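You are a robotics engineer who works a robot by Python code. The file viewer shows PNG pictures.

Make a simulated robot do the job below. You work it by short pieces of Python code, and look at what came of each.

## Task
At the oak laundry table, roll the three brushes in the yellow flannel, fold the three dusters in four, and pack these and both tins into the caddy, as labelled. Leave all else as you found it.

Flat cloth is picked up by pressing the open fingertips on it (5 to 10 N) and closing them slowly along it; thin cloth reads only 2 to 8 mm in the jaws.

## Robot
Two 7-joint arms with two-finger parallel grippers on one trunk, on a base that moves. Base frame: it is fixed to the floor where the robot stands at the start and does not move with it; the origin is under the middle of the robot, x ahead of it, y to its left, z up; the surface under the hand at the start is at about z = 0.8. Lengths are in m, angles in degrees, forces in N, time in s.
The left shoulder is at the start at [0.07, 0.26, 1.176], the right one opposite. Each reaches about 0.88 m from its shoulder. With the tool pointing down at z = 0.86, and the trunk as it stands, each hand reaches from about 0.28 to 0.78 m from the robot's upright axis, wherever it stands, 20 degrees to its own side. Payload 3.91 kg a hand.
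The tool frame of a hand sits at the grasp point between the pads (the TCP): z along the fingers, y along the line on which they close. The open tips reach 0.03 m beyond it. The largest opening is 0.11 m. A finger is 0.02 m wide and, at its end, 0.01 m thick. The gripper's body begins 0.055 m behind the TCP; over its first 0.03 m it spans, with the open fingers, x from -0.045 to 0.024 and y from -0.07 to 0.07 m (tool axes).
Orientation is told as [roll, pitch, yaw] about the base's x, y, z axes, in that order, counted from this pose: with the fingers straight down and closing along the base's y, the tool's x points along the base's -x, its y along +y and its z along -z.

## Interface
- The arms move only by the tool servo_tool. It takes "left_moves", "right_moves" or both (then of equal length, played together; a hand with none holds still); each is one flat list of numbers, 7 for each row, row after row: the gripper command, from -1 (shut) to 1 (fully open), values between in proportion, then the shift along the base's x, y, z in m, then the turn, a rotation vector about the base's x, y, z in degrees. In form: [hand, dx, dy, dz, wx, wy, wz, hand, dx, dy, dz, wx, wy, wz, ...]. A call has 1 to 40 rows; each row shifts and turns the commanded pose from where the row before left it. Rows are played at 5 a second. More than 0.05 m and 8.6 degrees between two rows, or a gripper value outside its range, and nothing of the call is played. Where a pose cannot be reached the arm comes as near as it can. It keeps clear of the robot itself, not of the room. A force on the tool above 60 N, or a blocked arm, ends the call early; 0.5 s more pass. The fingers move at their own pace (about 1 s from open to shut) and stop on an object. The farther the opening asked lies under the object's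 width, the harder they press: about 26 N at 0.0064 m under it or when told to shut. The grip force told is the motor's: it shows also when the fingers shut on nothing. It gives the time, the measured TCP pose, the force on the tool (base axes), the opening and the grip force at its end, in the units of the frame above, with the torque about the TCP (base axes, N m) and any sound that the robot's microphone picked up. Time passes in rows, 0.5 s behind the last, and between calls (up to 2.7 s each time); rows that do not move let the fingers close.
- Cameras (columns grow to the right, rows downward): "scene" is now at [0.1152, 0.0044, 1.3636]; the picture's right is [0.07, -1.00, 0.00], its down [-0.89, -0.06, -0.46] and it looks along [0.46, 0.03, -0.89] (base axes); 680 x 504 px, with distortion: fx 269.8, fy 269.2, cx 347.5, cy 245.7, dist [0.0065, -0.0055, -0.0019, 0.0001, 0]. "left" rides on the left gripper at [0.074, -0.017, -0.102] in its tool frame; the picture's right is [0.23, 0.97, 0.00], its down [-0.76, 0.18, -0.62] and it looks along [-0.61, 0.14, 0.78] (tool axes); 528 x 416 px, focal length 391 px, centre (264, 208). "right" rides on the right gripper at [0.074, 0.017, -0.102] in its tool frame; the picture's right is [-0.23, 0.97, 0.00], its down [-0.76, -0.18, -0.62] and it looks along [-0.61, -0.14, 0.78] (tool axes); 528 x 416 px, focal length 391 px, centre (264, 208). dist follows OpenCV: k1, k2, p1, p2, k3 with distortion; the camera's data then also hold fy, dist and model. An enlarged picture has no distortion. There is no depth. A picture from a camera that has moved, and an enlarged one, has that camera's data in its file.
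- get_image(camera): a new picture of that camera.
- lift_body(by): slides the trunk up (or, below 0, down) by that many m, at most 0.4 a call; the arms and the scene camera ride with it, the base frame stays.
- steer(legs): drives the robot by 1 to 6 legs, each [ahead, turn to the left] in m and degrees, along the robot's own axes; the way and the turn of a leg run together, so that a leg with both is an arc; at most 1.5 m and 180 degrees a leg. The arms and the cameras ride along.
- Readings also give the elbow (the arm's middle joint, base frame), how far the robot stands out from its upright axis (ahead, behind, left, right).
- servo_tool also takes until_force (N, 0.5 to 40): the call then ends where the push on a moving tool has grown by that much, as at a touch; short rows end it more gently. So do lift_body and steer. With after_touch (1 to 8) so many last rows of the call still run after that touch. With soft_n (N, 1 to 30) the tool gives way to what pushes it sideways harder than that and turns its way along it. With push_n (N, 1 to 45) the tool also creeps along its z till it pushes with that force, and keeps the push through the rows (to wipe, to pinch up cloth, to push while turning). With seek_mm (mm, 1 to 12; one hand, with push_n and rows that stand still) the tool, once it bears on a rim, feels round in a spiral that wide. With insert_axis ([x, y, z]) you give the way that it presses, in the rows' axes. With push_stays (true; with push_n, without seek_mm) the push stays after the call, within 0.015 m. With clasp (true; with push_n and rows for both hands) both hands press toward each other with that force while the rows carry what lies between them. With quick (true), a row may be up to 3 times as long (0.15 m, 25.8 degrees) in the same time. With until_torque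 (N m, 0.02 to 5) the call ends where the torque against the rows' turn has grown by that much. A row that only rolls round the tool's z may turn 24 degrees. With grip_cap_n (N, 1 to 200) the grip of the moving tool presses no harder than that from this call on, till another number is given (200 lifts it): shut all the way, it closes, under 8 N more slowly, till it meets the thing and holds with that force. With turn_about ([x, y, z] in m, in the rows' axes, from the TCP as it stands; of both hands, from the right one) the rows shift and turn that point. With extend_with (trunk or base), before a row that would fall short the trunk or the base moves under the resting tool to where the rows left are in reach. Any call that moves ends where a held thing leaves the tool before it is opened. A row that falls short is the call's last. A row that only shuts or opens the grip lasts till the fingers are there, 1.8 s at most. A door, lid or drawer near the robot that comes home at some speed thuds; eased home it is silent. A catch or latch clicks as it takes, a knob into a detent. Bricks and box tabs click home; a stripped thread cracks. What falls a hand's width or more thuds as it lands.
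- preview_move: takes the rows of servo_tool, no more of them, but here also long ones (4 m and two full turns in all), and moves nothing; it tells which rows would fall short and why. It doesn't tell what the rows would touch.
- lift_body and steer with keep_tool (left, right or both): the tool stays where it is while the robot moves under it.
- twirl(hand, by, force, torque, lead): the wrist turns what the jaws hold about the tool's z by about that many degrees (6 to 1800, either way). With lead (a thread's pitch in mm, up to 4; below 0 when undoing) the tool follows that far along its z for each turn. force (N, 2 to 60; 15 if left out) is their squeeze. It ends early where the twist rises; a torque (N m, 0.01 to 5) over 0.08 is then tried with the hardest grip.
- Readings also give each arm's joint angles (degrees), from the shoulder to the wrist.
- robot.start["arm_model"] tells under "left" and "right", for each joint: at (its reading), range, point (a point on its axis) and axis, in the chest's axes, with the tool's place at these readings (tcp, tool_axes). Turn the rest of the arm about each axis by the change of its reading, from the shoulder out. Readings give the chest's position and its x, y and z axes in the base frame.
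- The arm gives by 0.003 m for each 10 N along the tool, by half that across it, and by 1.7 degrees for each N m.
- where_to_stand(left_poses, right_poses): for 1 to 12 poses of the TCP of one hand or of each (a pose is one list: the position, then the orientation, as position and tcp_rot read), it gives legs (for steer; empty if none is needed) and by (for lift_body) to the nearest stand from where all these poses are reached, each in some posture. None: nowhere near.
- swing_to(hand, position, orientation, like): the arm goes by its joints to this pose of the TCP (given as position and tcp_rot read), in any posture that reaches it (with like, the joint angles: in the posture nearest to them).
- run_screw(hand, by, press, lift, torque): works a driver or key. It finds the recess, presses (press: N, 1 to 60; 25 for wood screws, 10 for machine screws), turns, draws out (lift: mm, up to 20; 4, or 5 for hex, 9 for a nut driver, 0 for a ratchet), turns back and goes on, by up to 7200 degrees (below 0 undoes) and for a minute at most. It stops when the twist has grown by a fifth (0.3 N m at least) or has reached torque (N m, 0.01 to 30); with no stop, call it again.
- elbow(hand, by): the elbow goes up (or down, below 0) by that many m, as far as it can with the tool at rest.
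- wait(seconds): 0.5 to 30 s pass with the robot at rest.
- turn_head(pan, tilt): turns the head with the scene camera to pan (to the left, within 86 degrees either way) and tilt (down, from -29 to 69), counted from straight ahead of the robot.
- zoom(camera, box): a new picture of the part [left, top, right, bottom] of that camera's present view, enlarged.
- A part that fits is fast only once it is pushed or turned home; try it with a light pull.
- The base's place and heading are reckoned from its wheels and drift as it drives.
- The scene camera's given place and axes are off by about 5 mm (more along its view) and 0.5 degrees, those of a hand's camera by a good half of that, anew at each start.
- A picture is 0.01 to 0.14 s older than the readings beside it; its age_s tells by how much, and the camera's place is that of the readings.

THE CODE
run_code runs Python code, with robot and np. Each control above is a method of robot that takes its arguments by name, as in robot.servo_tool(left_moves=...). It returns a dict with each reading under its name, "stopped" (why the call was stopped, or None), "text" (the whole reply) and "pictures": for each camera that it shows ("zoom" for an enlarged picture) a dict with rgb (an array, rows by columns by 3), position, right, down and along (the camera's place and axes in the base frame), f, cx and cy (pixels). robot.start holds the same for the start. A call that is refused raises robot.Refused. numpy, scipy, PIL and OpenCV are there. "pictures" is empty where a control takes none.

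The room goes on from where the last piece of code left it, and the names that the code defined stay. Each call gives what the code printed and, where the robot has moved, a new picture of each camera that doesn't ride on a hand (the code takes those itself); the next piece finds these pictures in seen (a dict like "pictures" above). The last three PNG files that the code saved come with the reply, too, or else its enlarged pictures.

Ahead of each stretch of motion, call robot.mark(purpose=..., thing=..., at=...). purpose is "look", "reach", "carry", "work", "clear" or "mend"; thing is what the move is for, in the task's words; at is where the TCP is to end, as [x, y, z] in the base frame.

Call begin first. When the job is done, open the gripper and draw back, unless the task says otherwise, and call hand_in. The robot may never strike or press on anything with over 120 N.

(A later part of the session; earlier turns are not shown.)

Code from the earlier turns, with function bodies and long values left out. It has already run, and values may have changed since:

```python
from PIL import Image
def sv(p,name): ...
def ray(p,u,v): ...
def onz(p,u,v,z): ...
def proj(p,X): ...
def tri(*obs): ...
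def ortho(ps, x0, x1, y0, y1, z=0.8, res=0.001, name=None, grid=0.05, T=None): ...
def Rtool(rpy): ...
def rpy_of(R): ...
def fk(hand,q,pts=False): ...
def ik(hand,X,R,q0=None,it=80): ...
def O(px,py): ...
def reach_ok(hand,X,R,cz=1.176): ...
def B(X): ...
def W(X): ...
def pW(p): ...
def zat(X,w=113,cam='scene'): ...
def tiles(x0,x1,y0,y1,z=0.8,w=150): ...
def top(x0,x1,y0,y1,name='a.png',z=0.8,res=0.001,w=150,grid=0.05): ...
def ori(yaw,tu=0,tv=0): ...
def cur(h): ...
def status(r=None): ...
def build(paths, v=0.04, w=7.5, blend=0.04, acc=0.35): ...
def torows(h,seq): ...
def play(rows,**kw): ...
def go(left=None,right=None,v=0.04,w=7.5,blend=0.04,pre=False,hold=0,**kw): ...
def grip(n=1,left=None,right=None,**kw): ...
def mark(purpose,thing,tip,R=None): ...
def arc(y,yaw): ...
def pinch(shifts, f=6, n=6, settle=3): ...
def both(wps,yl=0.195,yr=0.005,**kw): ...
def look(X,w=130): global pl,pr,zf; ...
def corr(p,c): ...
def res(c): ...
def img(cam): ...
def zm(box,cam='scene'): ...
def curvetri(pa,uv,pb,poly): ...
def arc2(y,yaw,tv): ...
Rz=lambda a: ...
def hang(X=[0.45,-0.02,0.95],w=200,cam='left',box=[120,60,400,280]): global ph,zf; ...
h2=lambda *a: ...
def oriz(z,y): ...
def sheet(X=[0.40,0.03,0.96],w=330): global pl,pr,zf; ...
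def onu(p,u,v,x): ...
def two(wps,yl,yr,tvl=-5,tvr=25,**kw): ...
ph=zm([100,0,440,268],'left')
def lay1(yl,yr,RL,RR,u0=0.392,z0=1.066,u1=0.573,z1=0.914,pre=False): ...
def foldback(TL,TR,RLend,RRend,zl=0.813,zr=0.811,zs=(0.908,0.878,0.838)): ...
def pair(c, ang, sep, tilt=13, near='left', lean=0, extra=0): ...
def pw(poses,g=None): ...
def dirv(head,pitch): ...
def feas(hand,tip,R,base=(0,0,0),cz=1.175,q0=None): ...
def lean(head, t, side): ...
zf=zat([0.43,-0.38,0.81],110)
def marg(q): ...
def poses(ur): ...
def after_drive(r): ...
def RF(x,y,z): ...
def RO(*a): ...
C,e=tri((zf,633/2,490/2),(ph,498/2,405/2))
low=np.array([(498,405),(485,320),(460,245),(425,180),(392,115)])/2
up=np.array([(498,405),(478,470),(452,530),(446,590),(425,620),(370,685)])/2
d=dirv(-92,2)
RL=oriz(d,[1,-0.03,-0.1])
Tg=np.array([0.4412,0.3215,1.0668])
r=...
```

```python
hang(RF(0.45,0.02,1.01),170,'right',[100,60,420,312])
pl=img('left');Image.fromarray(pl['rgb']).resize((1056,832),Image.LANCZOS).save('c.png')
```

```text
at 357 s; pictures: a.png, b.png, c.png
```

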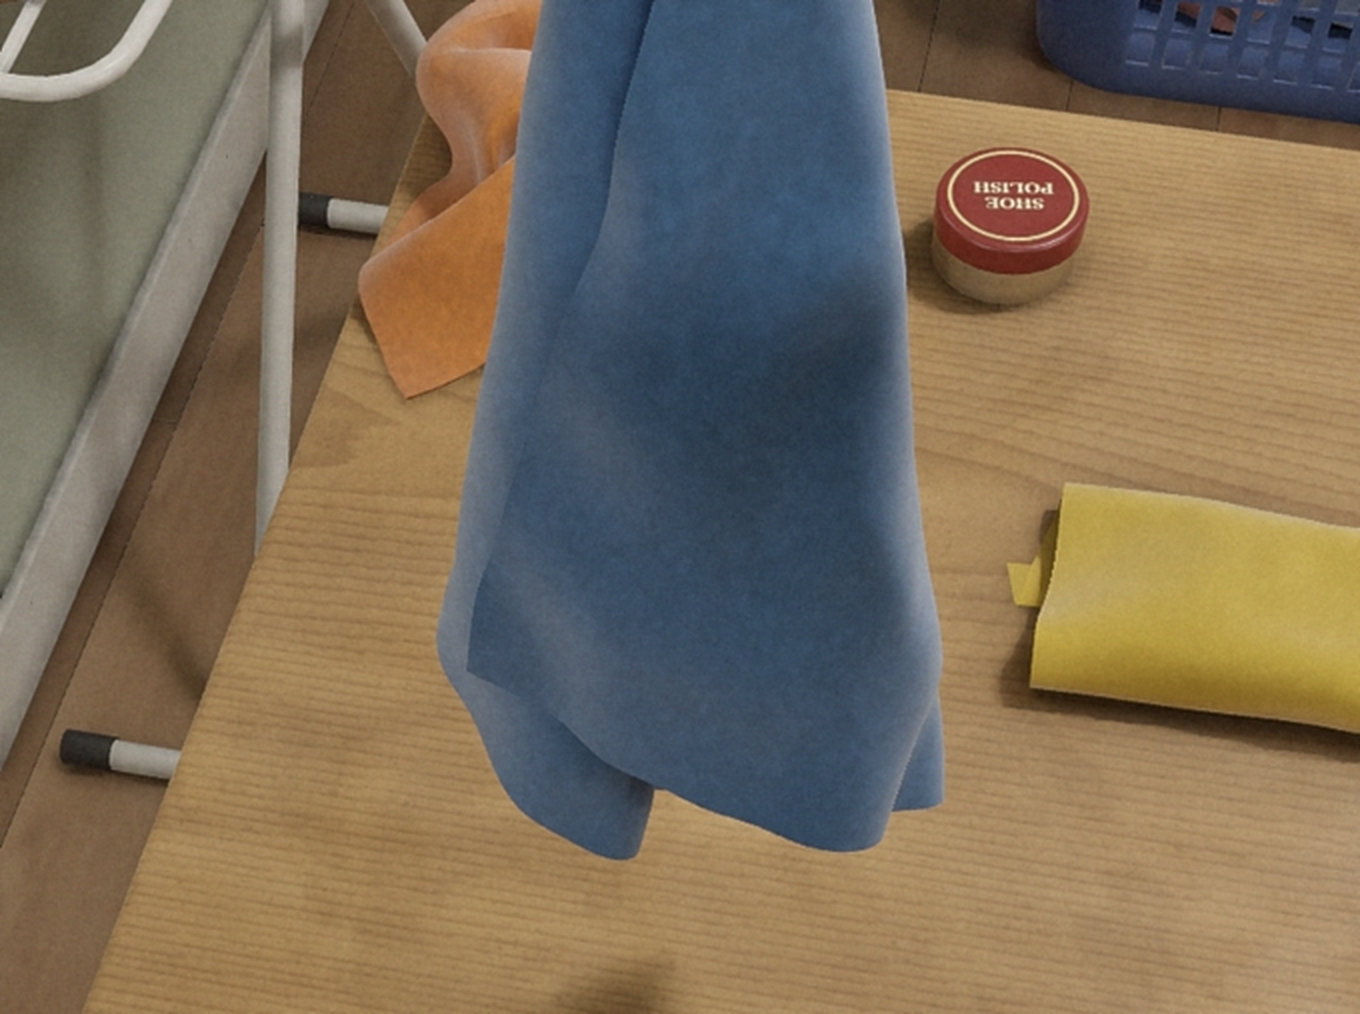

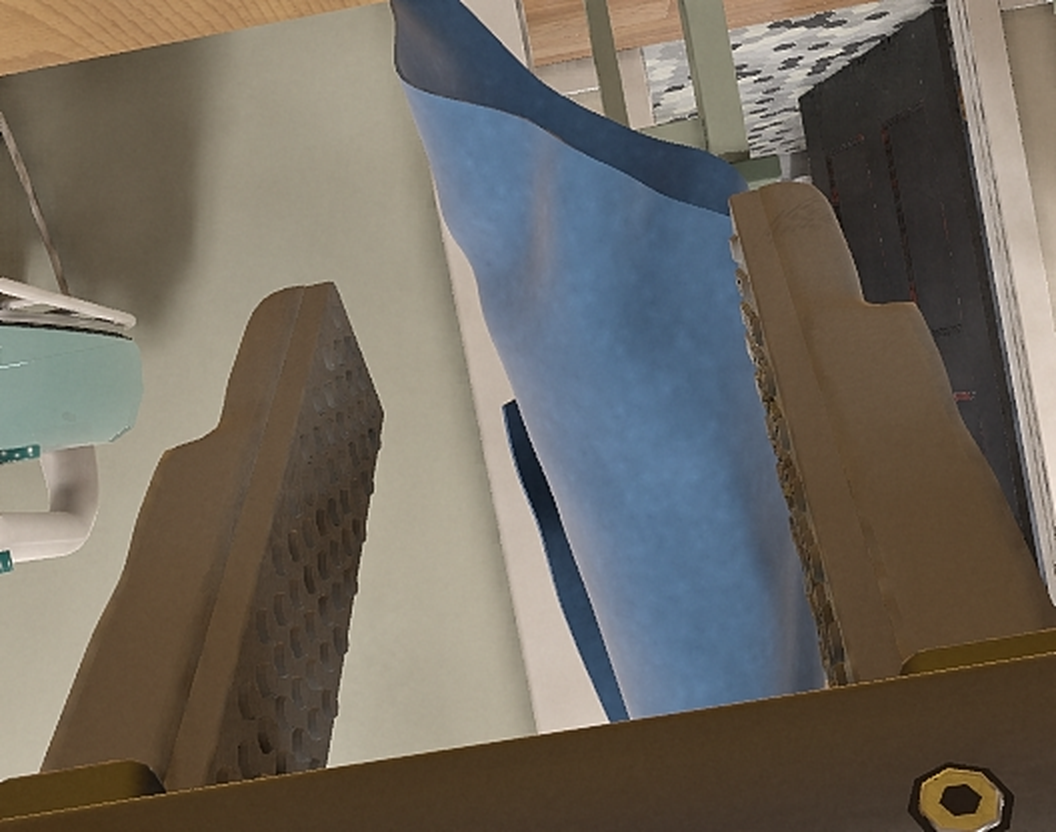

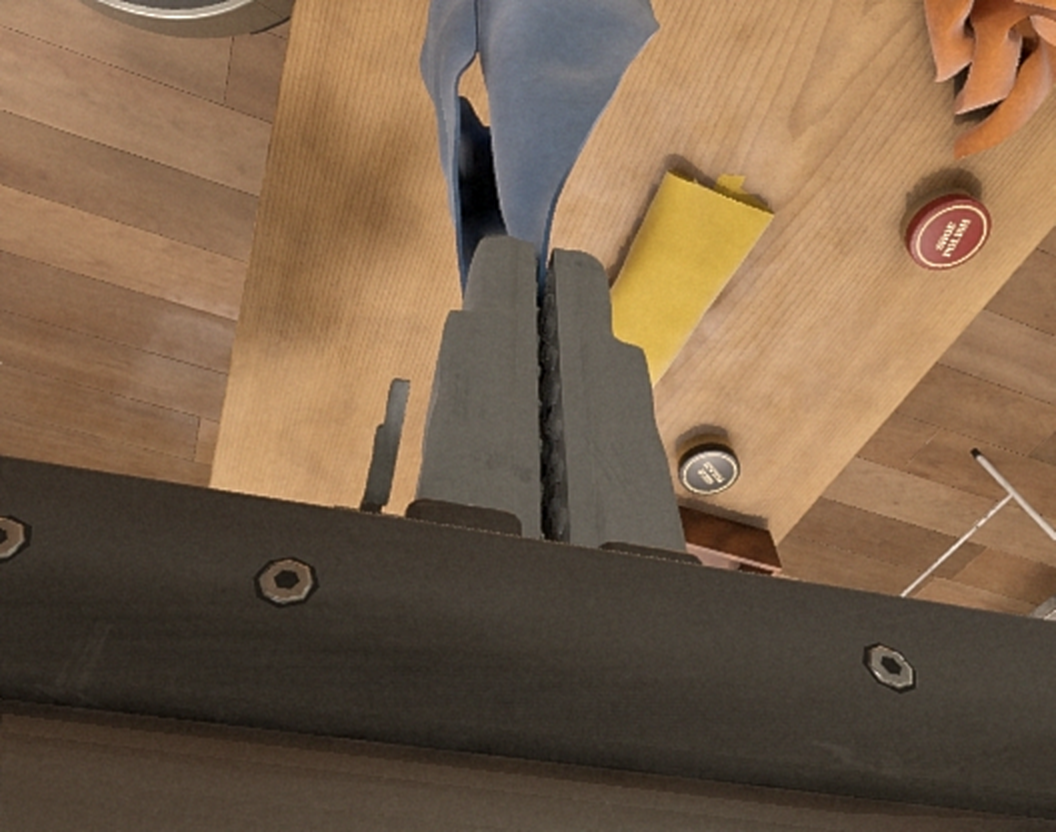

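```python
pl=img('left');Image.fromarray(pl['rgb']).resize((1056,832),Image.LANCZOS).save('c.png')
p2=zm([180,0,360,142],'left');Image.fromarray(p2['rgb']).resize((1056,832),Image.LANCZOS).save('a.png')
ph=zm([200,30,460,235],'right');Image.fromarray(ph['rgb']).resize((1056,832),Image.LANCZOS).save('b.png')
zf=zat(RF(0.45,0.02,1.01),170);Image.fromarray(zf['rgb']).resize((1360,1014),Image.LANCZOS).save('c.png')
```

```text
at 357 s; pictures: a.png, b.png, c.png
```

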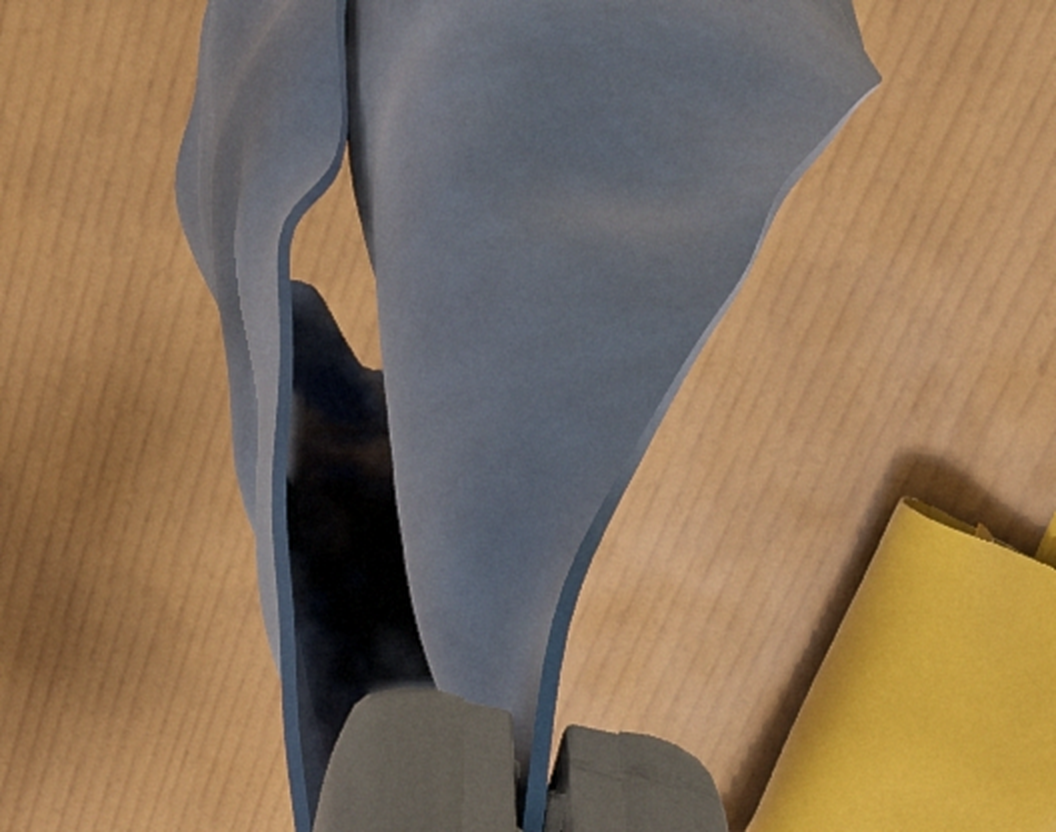

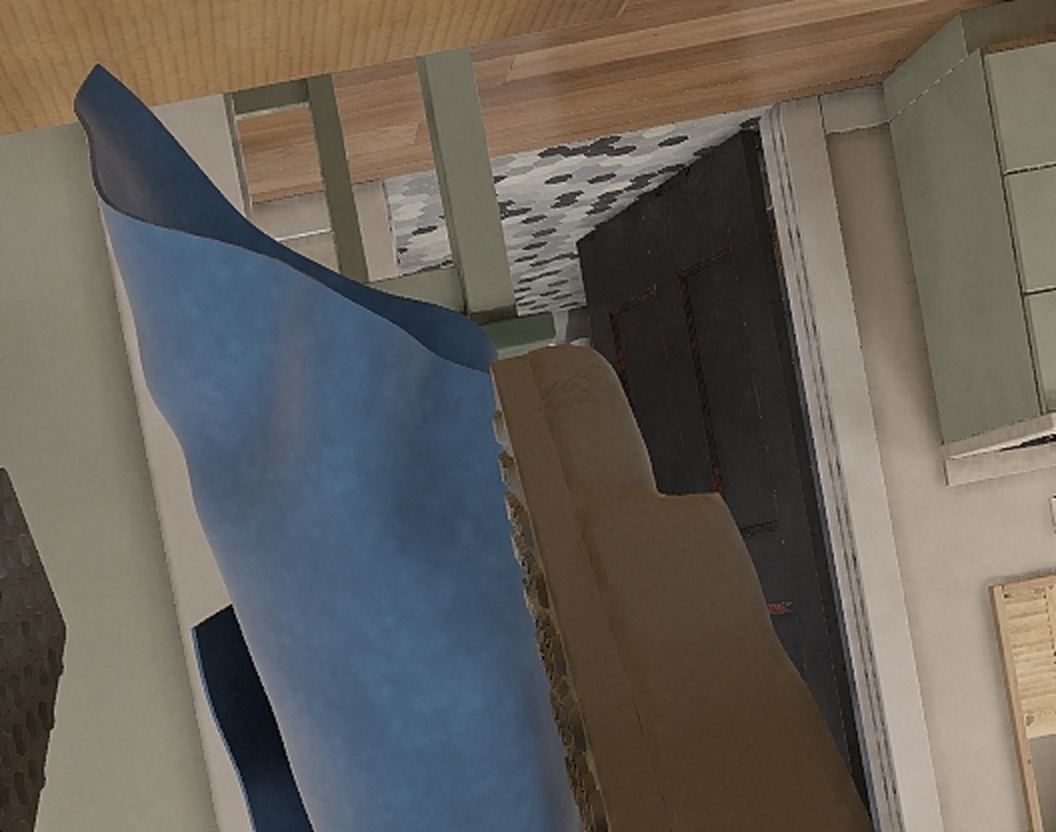

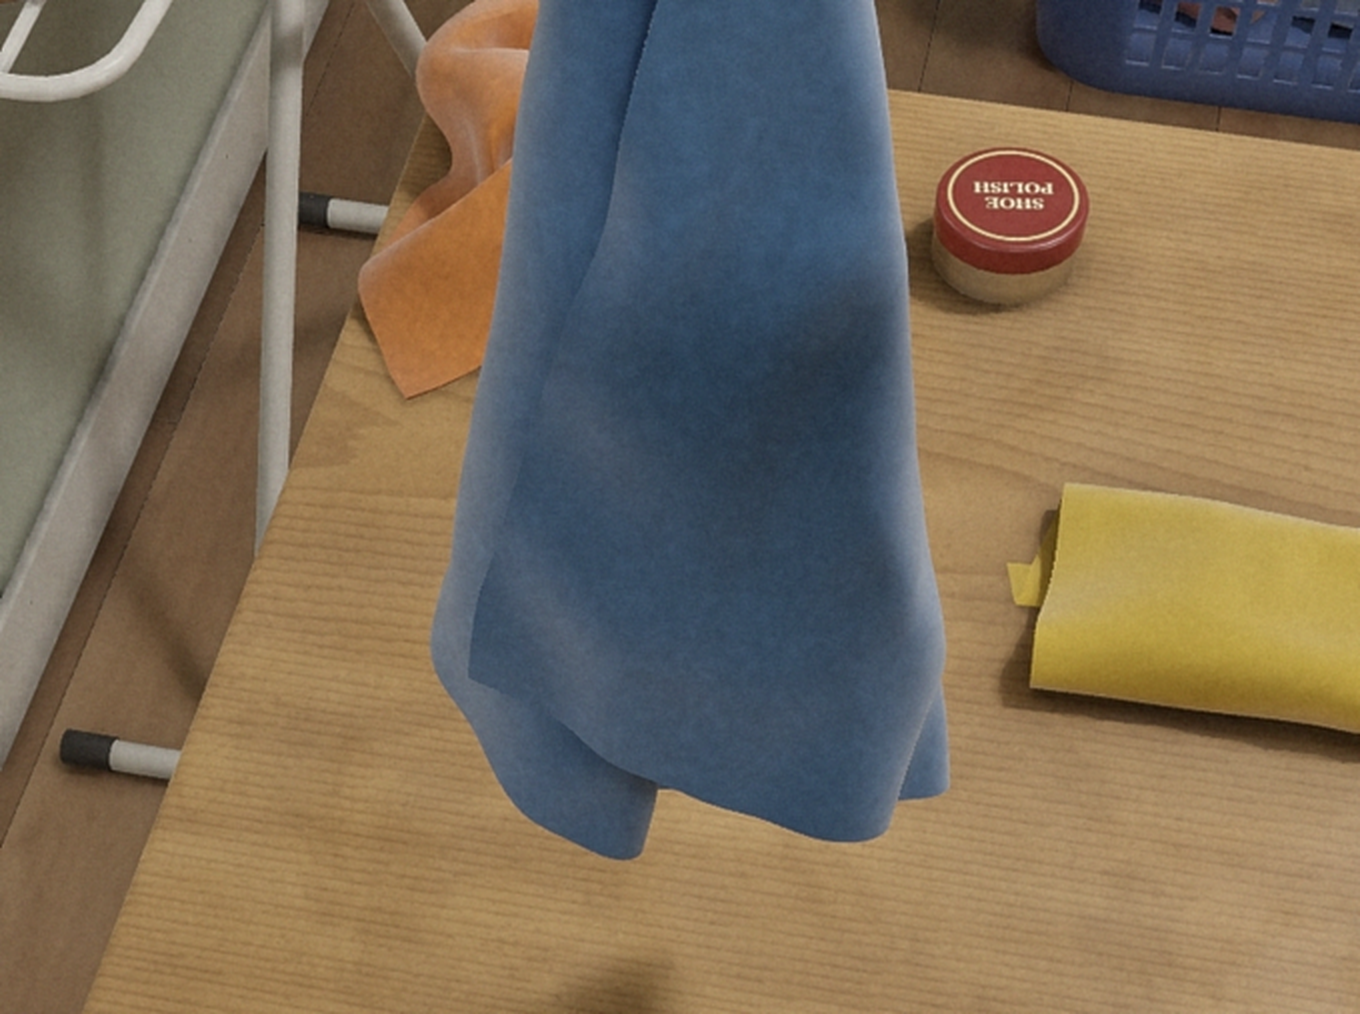

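```python
F_,e=tri((p2,881/2,78/2),(ph,193/2,629/2));print(F_,e,F_-cur('left')[0])
print('low',curvetri(ph,np.array([232,605])/2,p2,np.array([(881,78),(862,45),(850,0)])/2))
for uv in[(862,45),(850,0)]:print(onz(p2,uv[0]/2,uv[1]/2,F_[2]-0.002))
for uv in[(215,720),(240,790)]:print('ver',curvetri(ph,np.array(uv)/2,p2,np.array([(881,78),(840,120),(785,195),(740,280)])/2))
print('bottom',onz(ph,97/2,65/2,0.865),onu(ph,97/2,65/2,0.47))
```

```text
[0.4838 0.3415 0.9802] [0.0048, 0.0048] [ 0.049   0.0169 -0.2293]
low (array([0.4747, 0.3482, 0.9762]), np.float64(0.0116))
[0.4845 0.3438 0.9782]
[0.4802 0.3484 0.9782]
ver (array([0.4777, 0.3129, 1.0002]), np.float64(0.0005))
ver (array([0.4751, 0.3288, 1.0177]), np.float64(0.0))
bottom [0.476  0.2911 0.865 ] [ 0.47   -0.1209  1.0175]
at 357 s; pictures: none, as the robot has not moved
```

```python
L=[([0.42,0.3246,1.21],RO(-135),0)]
Rr=[([0.475,0.16,0.985],RO(90,0,70),0.04)]
mark('work','blue duster',L[-1][0],L[-1][1])
r=go(left=L,right=Rr,w=6.5,hold=2)
status()
```

```text
t 359.1 stopped None chest z 1.176
left tip [0.4197 0.3248 1.2106] rpy [   0.     0.1 -126.1] F [ 0.5  0.3 -0.4] gap 0.0019 grip 25.7 q [153.0, -0.3, -120.2, 93.2, -54.4, 61.2, 51.3]
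right tip [0.4754 0.1597 0.9848] rpy [  0.  -69.9  98.9] F [-0.1 -0.4  0.4] gap 0.0416 grip 0.1 q [94.8, 60.4, -115.3, 115.5, -8.3, 31.1, 68.4]
  > left joints allow a turn about the tool's z of: [240.0, -130.0]
  > right joints allow a turn about the tool's z of: [100.0, -240.0]
at 360 s; pictures: scene
```

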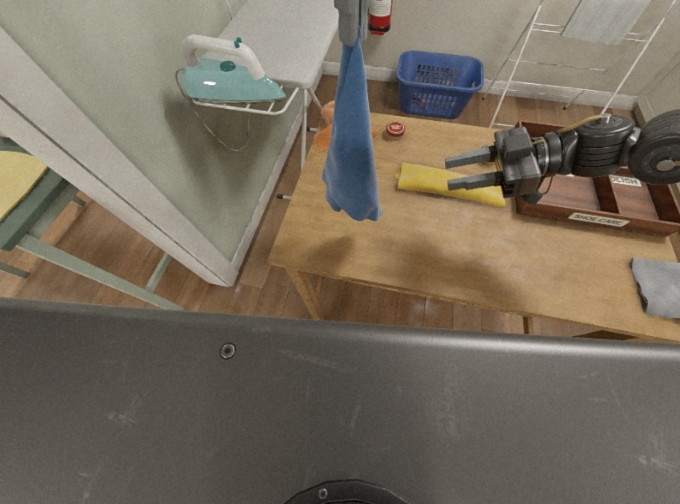

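```python
hang([0.45,0.30,0.99],130,'right',[150,60,390,249])
p2=zm([180,0,400,173],'left');Image.fromarray(p2['rgb']).resize((1056,832),Image.LANCZOS).save('c.png')
```

```text
at 362 s; pictures: a.png, b.png, c.png
```

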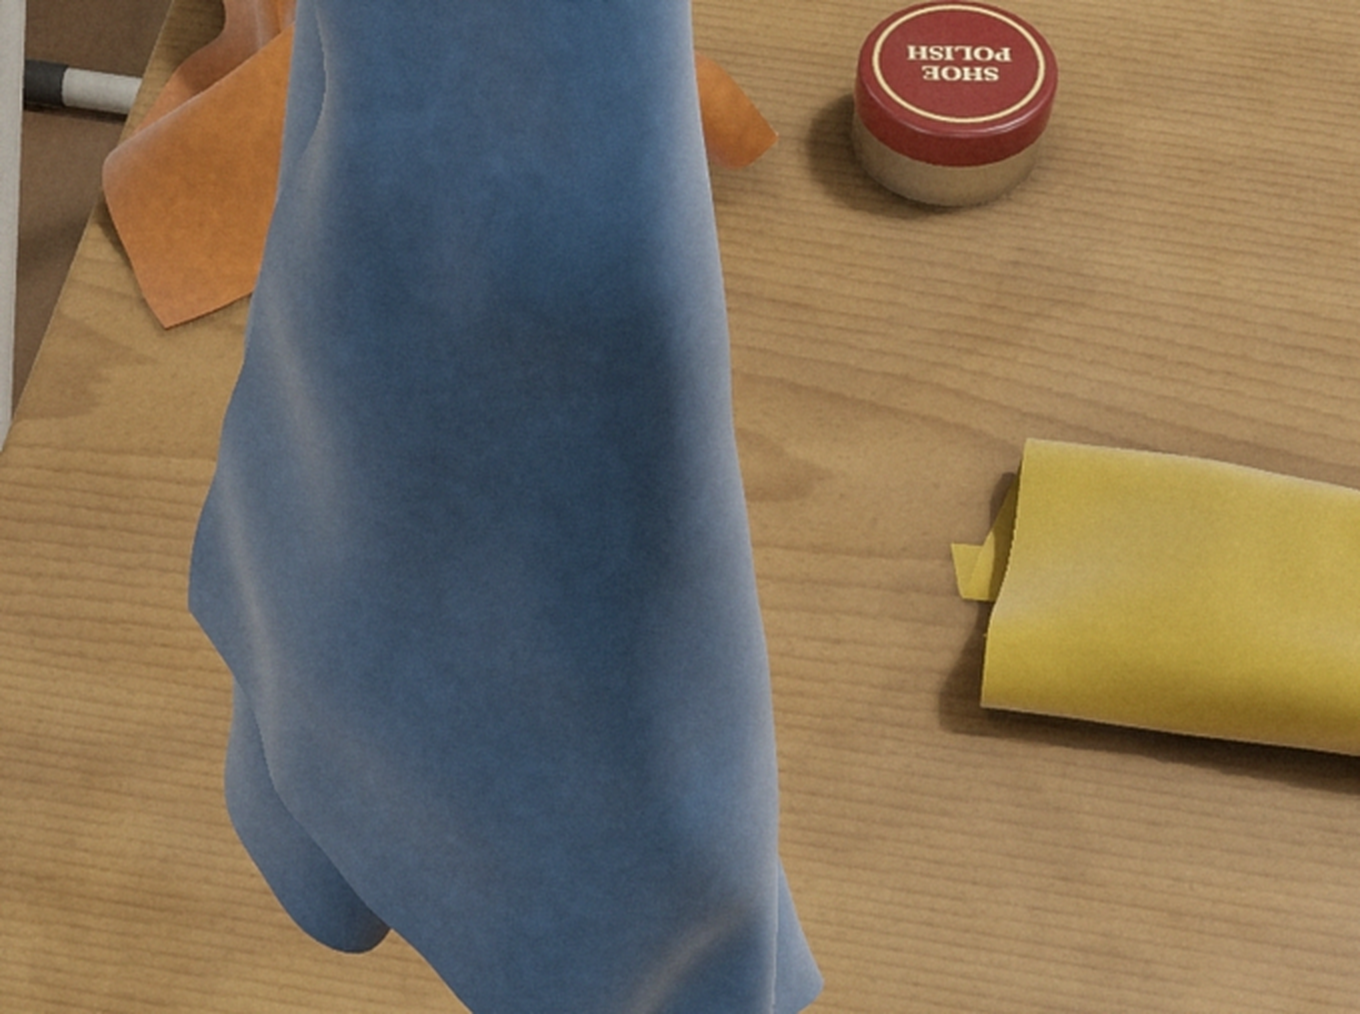

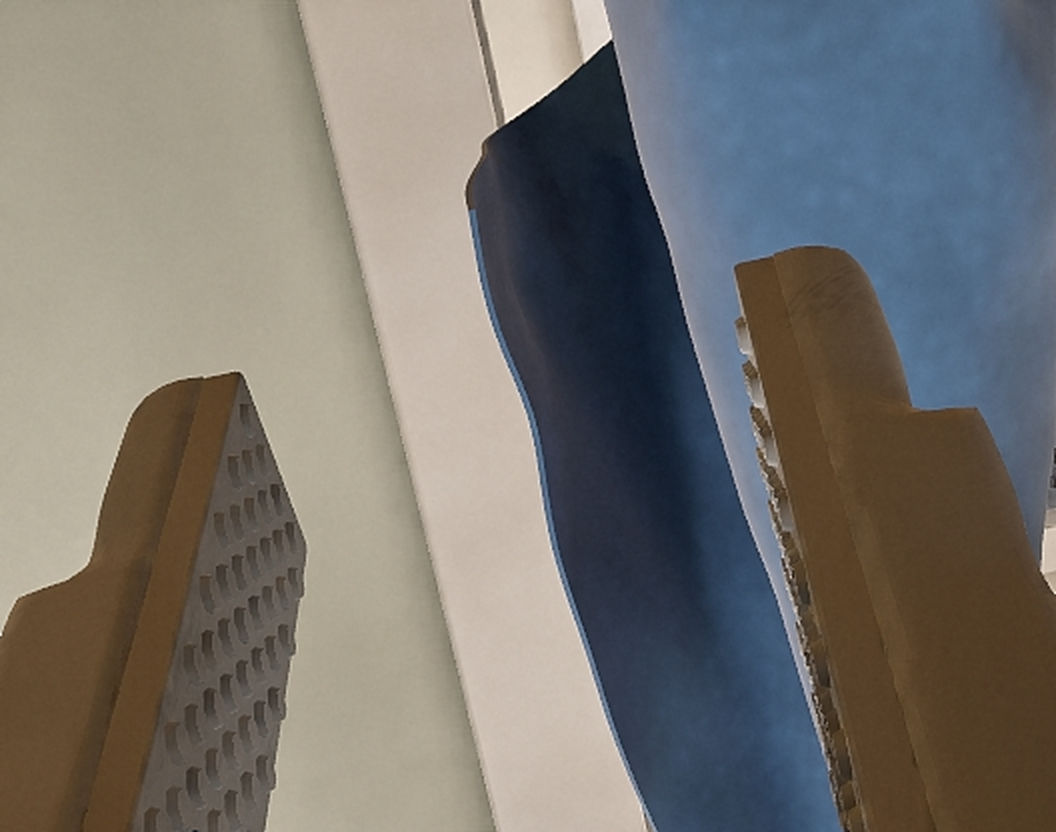

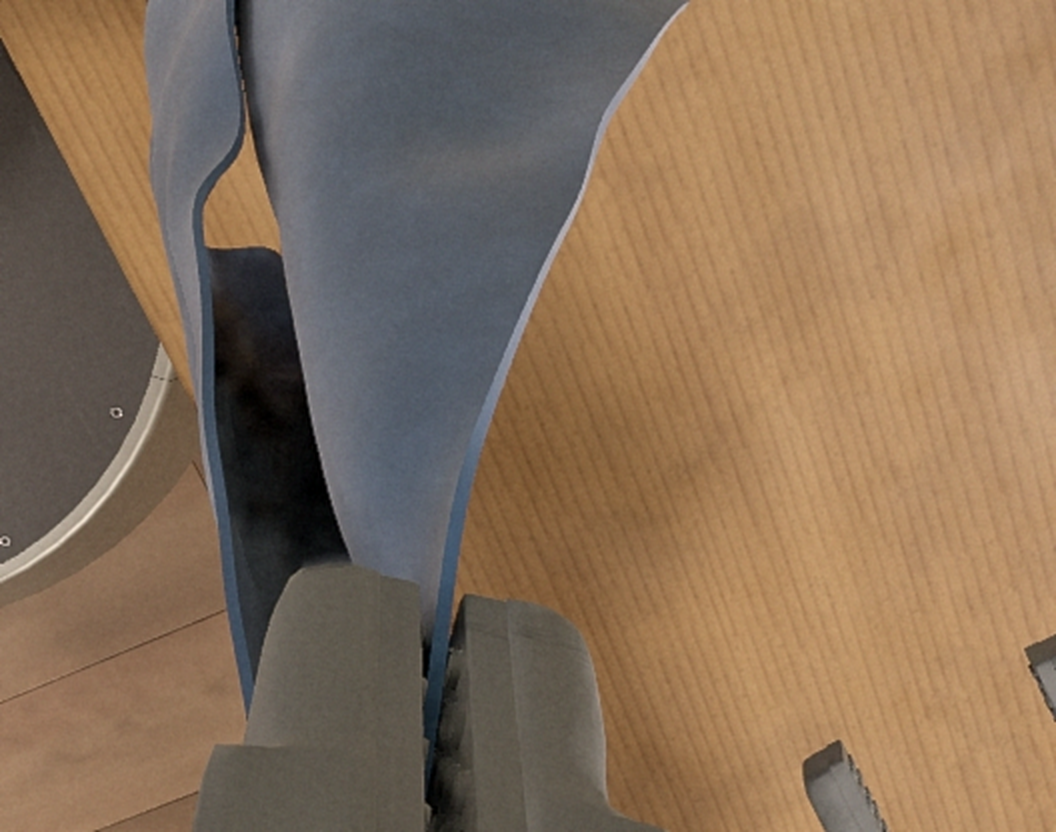

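```python
ph=zm([150,60,390,249],'right');Image.fromarray(ph['rgb']).resize((1056,832),Image.LANCZOS).save('b.png')
p2=zm([180,0,400,173],'left');Image.fromarray(p2['rgb']).resize((1056,832),Image.LANCZOS).save('c.png')
```

```text
at 362 s; pictures: b.png, c.png
```

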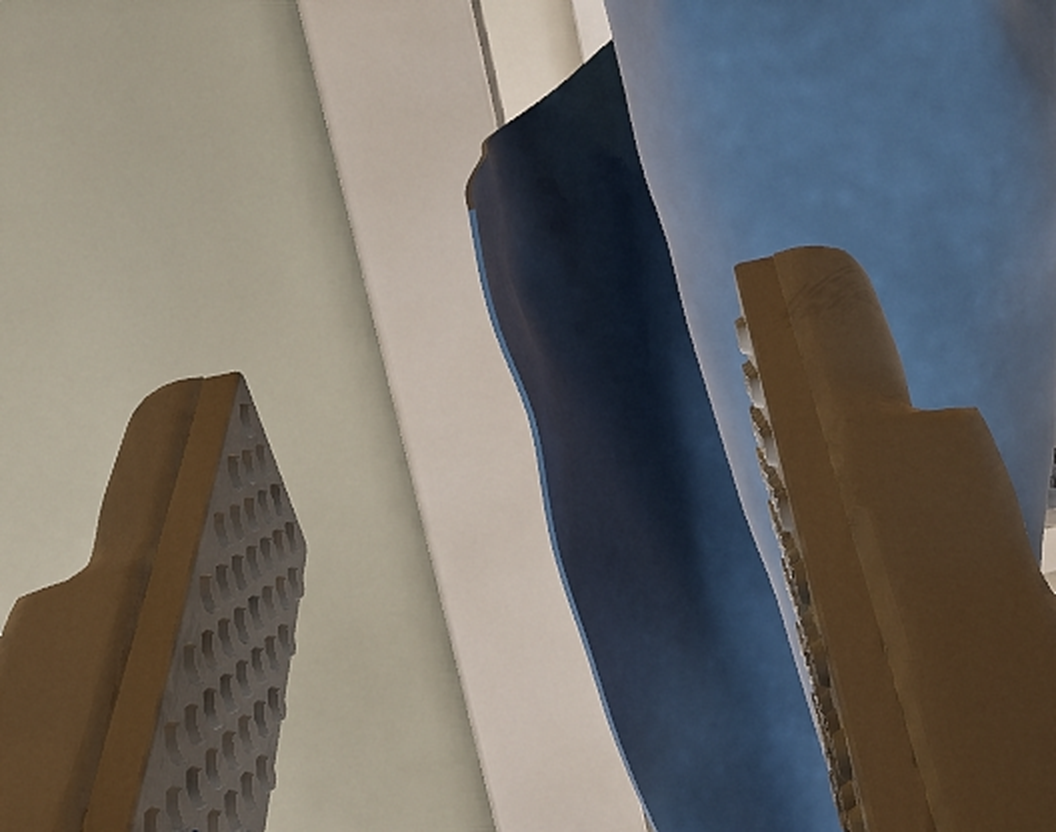

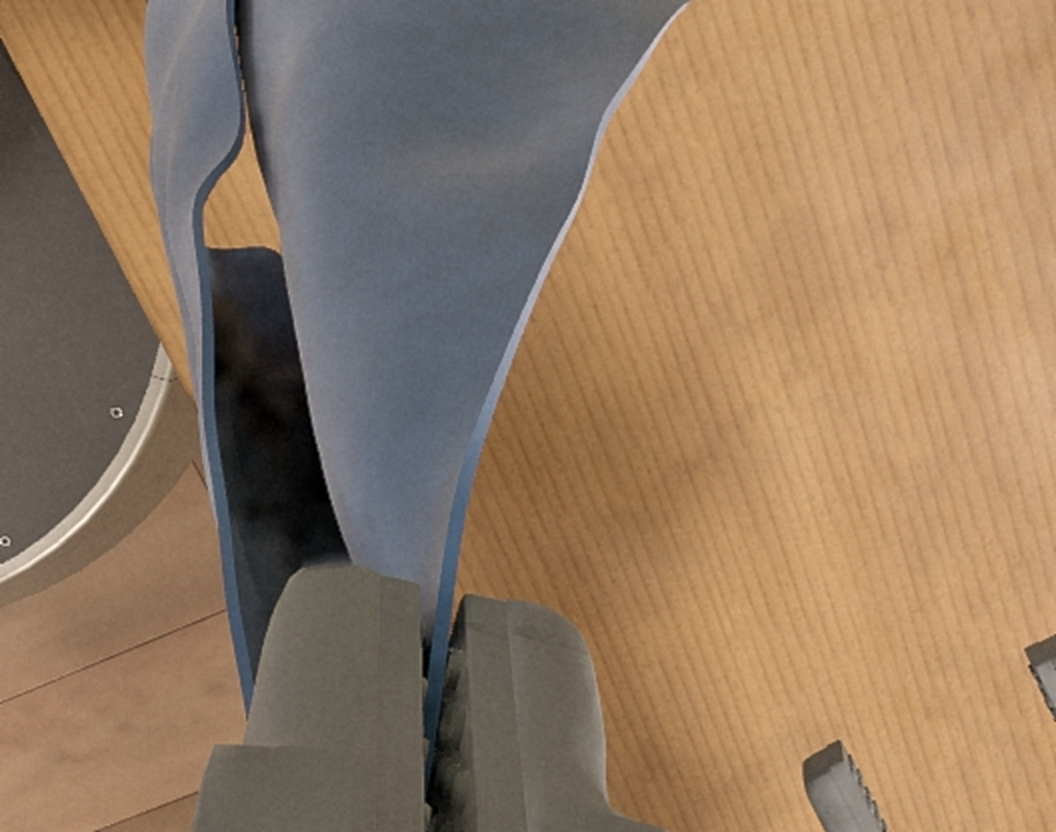

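```python
edgeR=np.array([(470,208),(480,270),(500,345),(530,410),(543,480),(560,560),(600,680),(650,820)])/2
for uv in[(686,3),(660,35),(625,90),(600,135),(580,200)]:print(curvetri(p2,np.array(uv)/2,ph,edgeR))
for y in(0.29,0.30,0.31,0.32):
    o,d=ray(ph,470/2,208/2);X=o+d*(y-o[1])/d[1];print(X,proj(p2,X)*2,np.linalg.norm(X-cur('left')[0]))
print('ray heading',np.degrees(np.arctan2(d[1],d[0])),d)
for uv in[(486,142),(550,95),(612,42)]:
    o,d=ray(ph,uv[0]/2,uv[1]/2);print(uv,o+d*(0.975-o[2])/d[2],o+d*(0.335-o[1])/d[1])
```

```text
(array([0.4682, 0.313 , 0.9887]), np.float64(0.0017))
(array([0.46  , 0.3307, 1.0774]), np.float64(0.0))
(array([0.4548, 0.3335, 1.1063]), np.float64(0.0029))
(array([0.4528, 0.3299, 1.1049]), np.float64(0.0075))
(array([0.4507, 0.3235, 1.1024]), np.float64(0.0127))
[0.4678 0.29   0.9768] [[709.8409 122.3998]] 0.24119471877339685
[0.4673 0.3    0.9774] [[691.3134  68.9292]] 0.2393332342259696
[0.4669 0.31   0.9779] [[672.1045  13.4918]] 0.23788008634856703
[0.4664 0.32   0.9785] [[652.1756 -44.0232]] 0.23684279130384064
ray heading 92.68487360414987 [-0.0468  0.9974  0.0544]
(486, 142) [0.4412 0.6357 0.975 ] [0.4603 0.335  0.9685]
(550, 95) [0.1825 2.8863 0.975 ] [0.4471 0.335  0.963 ]
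(612, 42) [ 0.6073 -0.8737  0.975 ] [0.4343 0.335  0.9565]
at 362 s; pictures: none, as the robot has not moved
```

```python
d=dirv(100,-12);RR=oriz(d,[-1,-0.17,0])
Tg=np.array([0.4635,0.334,0.986])
ph0=ph
go(right=[(Tg-0.055*d,RR,0.028),(Tg,RR,0.026)],pre=True)
mark('reach','blue duster',Tg,RR)
r=go(right=[(Tg-0.055*d,RR,0.028)],hold=1)
status()
ph=zm([150,40,390,229],'right');Image.fromarray(ph['rgb']).resize((1056,832),Image.LANCZOS).save('b.png')
```

```text
7 rows: every row is in reach
t 363.5 stopped None chest z 1.176
left tip [0.4198 0.3247 1.2106] rpy [   0.     0.1 -126. ] F [ 0.4  0.3 -0.2] gap 0.0019 grip 25.4 q [153.0, -0.3, -120.1, 93.1, -54.4, 61.2, 51.3]
right tip [0.4728 0.2807 0.9742] rpy [-178.5  -78.1  -81.2] F [-0.4 -0.9  0.2] gap 0.0287 grip 0.0 q [65.6, 41.5, -104.6, 101.2, 25.0, 36.9, 69.0]
  > right joints allow a turn about the tool's z of: [110.0, -250.0]
at 364 s; pictures: scene, b.png
```

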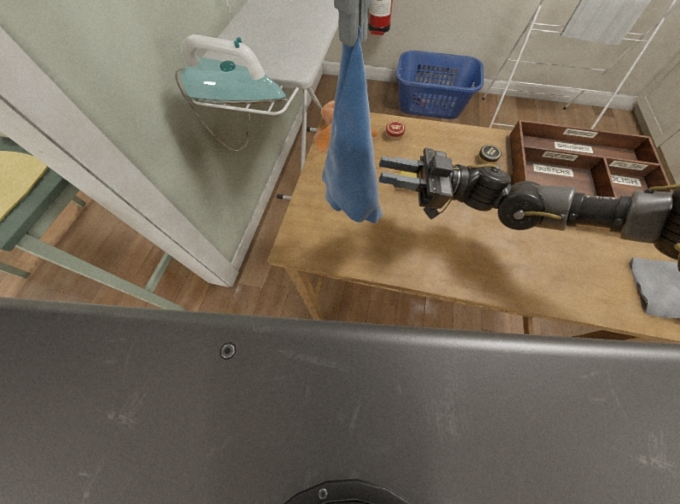

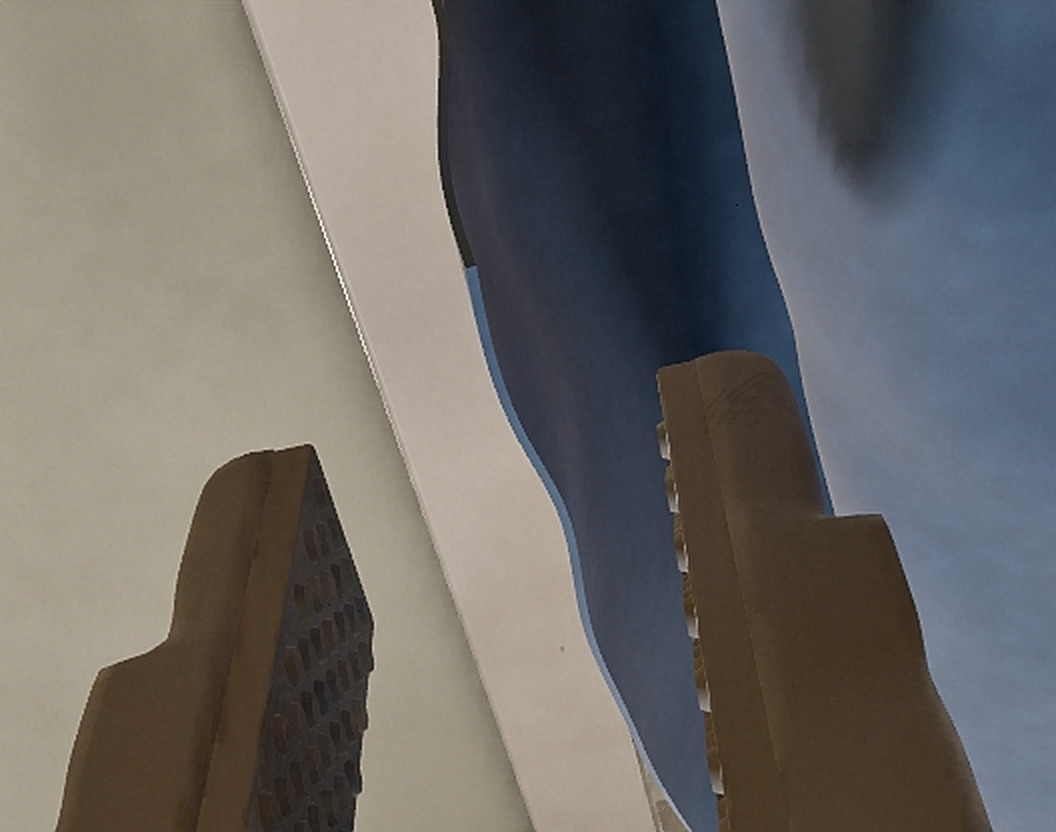

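```python
F_,e=tri((ph0,471/2,209/2),(ph,471/2,267/2));print(F_,e)
print(curvetri(ph0,np.array([486,142])/2,ph,np.array([(471,267),(445,190),(441,100),(438,0)])/2))
print(curvetri(ph0,np.array([530,410])/2,ph,np.array([(471,267),(495,380),(520,430),(565,510),(590,640)])/2))
Tg=F_+0.021*d+np.array([0,0,0.0035]);print(Tg)
if max(e)<0.002 and abs(F_[1]-0.314)<0.012:
    r=go(right=[(Tg,RR,0.026,0.015)],hold=1)
    status();look(Tg,100)
```

```text
[0.4669 0.3178 0.9785] [0.0005, 0.0005]
(array([0.4599, 0.3554, 0.969 ]), np.float64(0.0018))
(array([0.464 , 0.3183, 1.0154]), np.float64(0.0008))
[0.4633 0.338  0.9864]
t 365.4 stopped None chest z 1.1761
left tip [0.4197 0.3244 1.2106] rpy [   0.     0.1 -126. ] F [ 0.4  0.3 -0.2] gap 0.0019 grip 26.1 q [153.0, -0.3, -120.1, 93.1, -54.4, 61.1, 51.3]
right tip [0.4631 0.3381 0.9868] rpy [178.9 -77.8 -79.1] F [-0.4 -0.8  0. ] gap 0.0256 grip 0.1 q [66.4, 34.8, -104.1, 101.8, 24.5, 29.2, 68.9]
  > right joints allow a turn about the tool's z of: [110.0, -250.0]
at 366 s; pictures: scene, a.png, b.png
```

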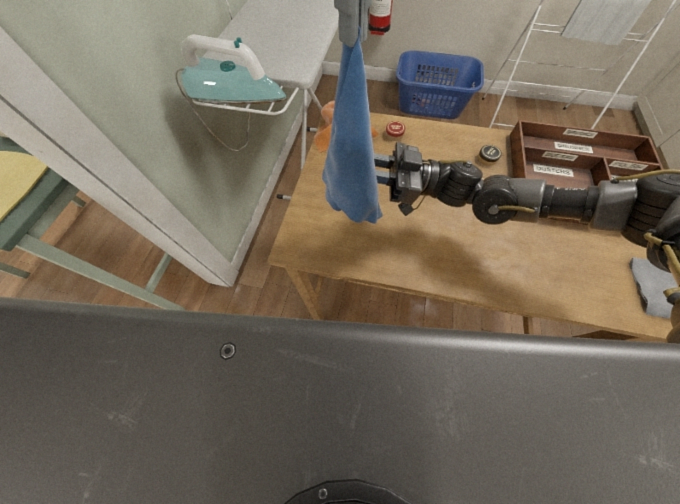

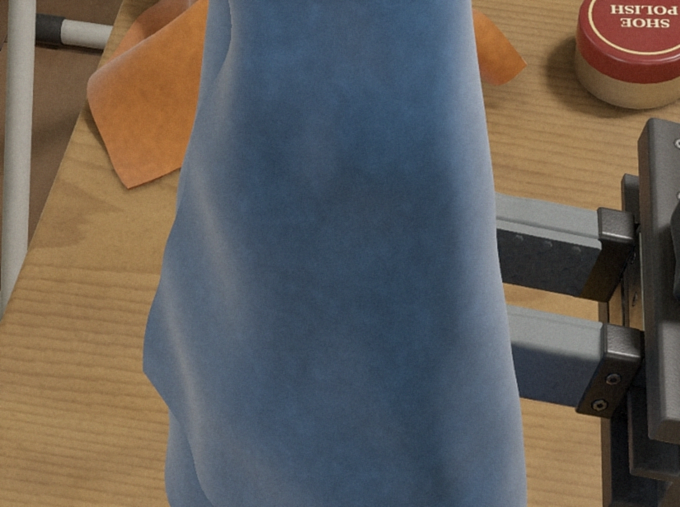

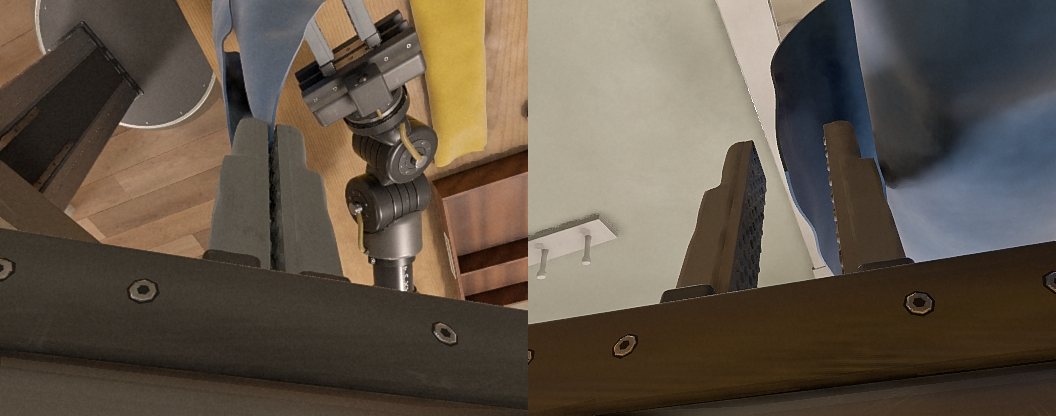

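```python
r=grip(2,right=0)
print(r['right_finger_gap'],r['right_grasp_force'])
RL=ori(90,0,-42);RR=ori(90,0,22)
L=[([0.41,0.41,1.19],ori(-195,0,-15),0),([0.389,0.508,1.08],RL,0)]
Rr=[([0.445,0.285,1.06],ori(95,0,62),0),([0.389,0.276,1.08],RR,0)]
go(left=L,right=Rr,v=0.03,w=8,pre=True)
```

```text
0.0019 25.8
20 rows: every row is in reach
at 367 s; pictures: scene
```

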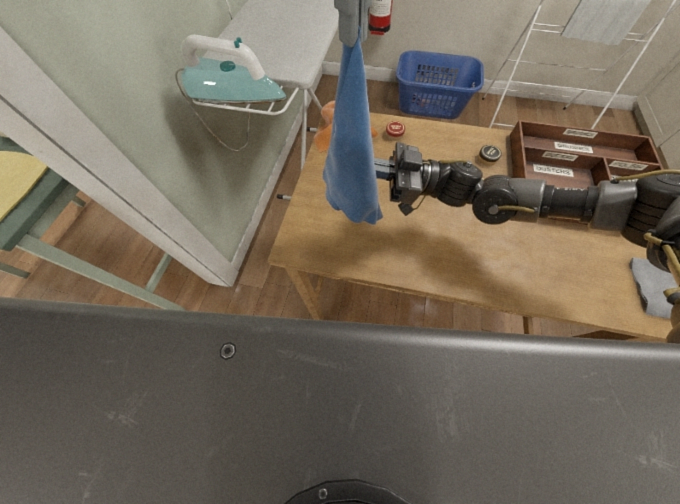

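```python
mark('work','blue duster',L[-1][0],RL)
r=go(left=L,right=Rr,v=0.03,w=8,hold=2)
status();print(W(r['left_elbow']))
```

```text
t 371.4 stopped None chest z 1.1763
left tip [0.3897 0.5079 1.0795] rpy [ 0.1 42.  90. ] F [-0.8  0.9 -3. ] gap 0.0019 grip 26.5 q [130.6, 56.4, -121.9, 118.9, -39.8, 42.1, -108.0]
right tip [0.3891 0.2763 1.0804] rpy [  0.  -22.1  90.2] F [ 0.4 -0.1  0. ] gap 0.0019 grip 25.3 q [133.3, 20.0, -108.2, 126.4, -42.2, 19.7, 125.2]
  > left joints allow a turn about the tool's z of: [60.0, -280.0]
  > right joints allow a turn about the tool's z of: [40.0, -300.0]
[0.1594 0.8291 1.315 ]
at 372 s; pictures: scene
```

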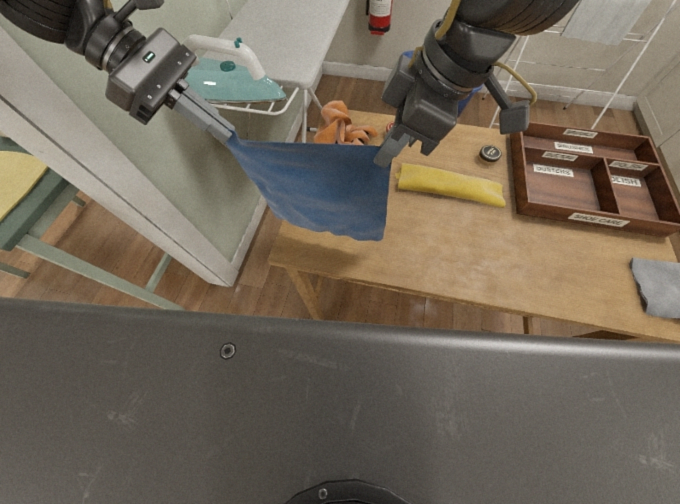

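```python
sheet([0.39,0.39,0.96],300)
```

```text
at 372 s; pictures: a.png, b.png
```

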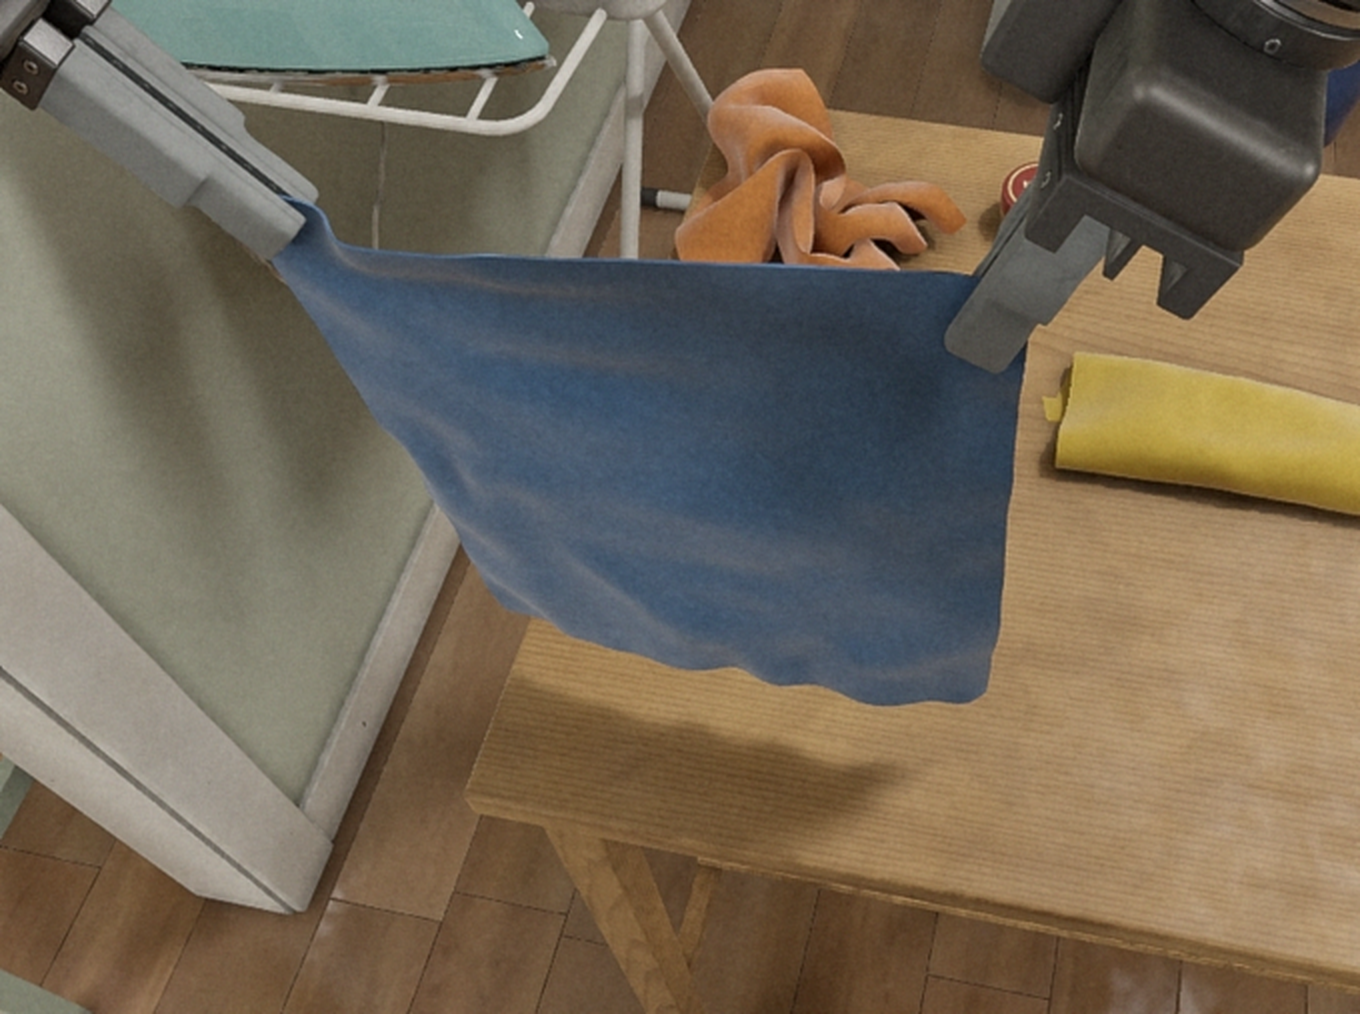

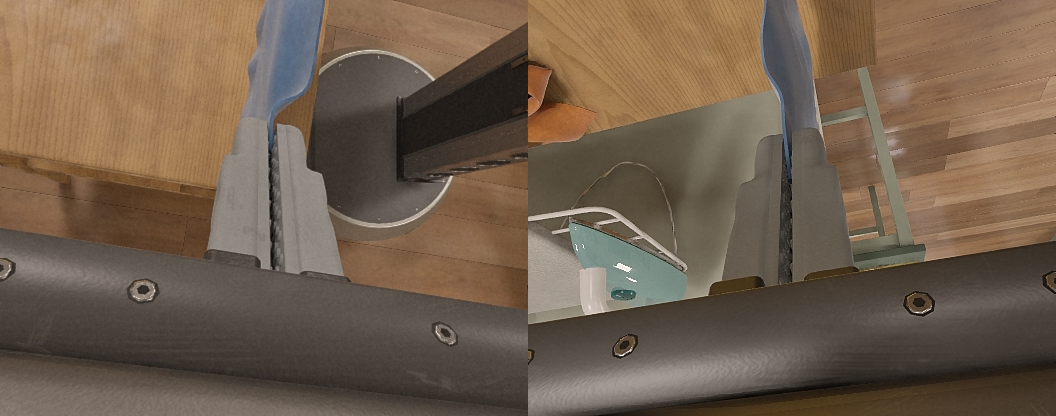

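```python
for uv in[(505,608),(580,637),(690,668),(790,685),(890,705),(980,700),(1027,345),(1005,560),(975,275),(600,258),(400,440)]:print(uv,onu(zf,uv[0]/2,uv[1]/2,0.389))
z2=zat([0.39,0.39,0.84],150);Image.fromarray(z2['rgb']).resize((1360,1014),Image.LANCZOS).save('a.png')
lay1(0.508,0.277,RL,RR,u0=0.392,z0=1.060,u1=0.57,z1=0.910,pre=True)
```

```text
(505, 608) [0.389  0.4923 0.851 ]
(580, 637) [0.389  0.4561 0.8362]
(690, 668) [0.389  0.3997 0.8261]
(790, 685) [0.389  0.3475 0.8285]
(890, 705) [0.389  0.2965 0.8279]
(980, 700) [0.389  0.2536 0.8499]
(1027, 345) [0.389  0.2625 1.0775]
(1005, 560) [0.389  0.2556 0.9641]
(975, 275) [0.389  0.2813 1.1016]
(600, 258) [0.389  0.4005 1.0855]
(400, 440) [0.389  0.5068 0.9722]
17 rows: every row is in reach
at 372 s; pictures: scene, a.png
```

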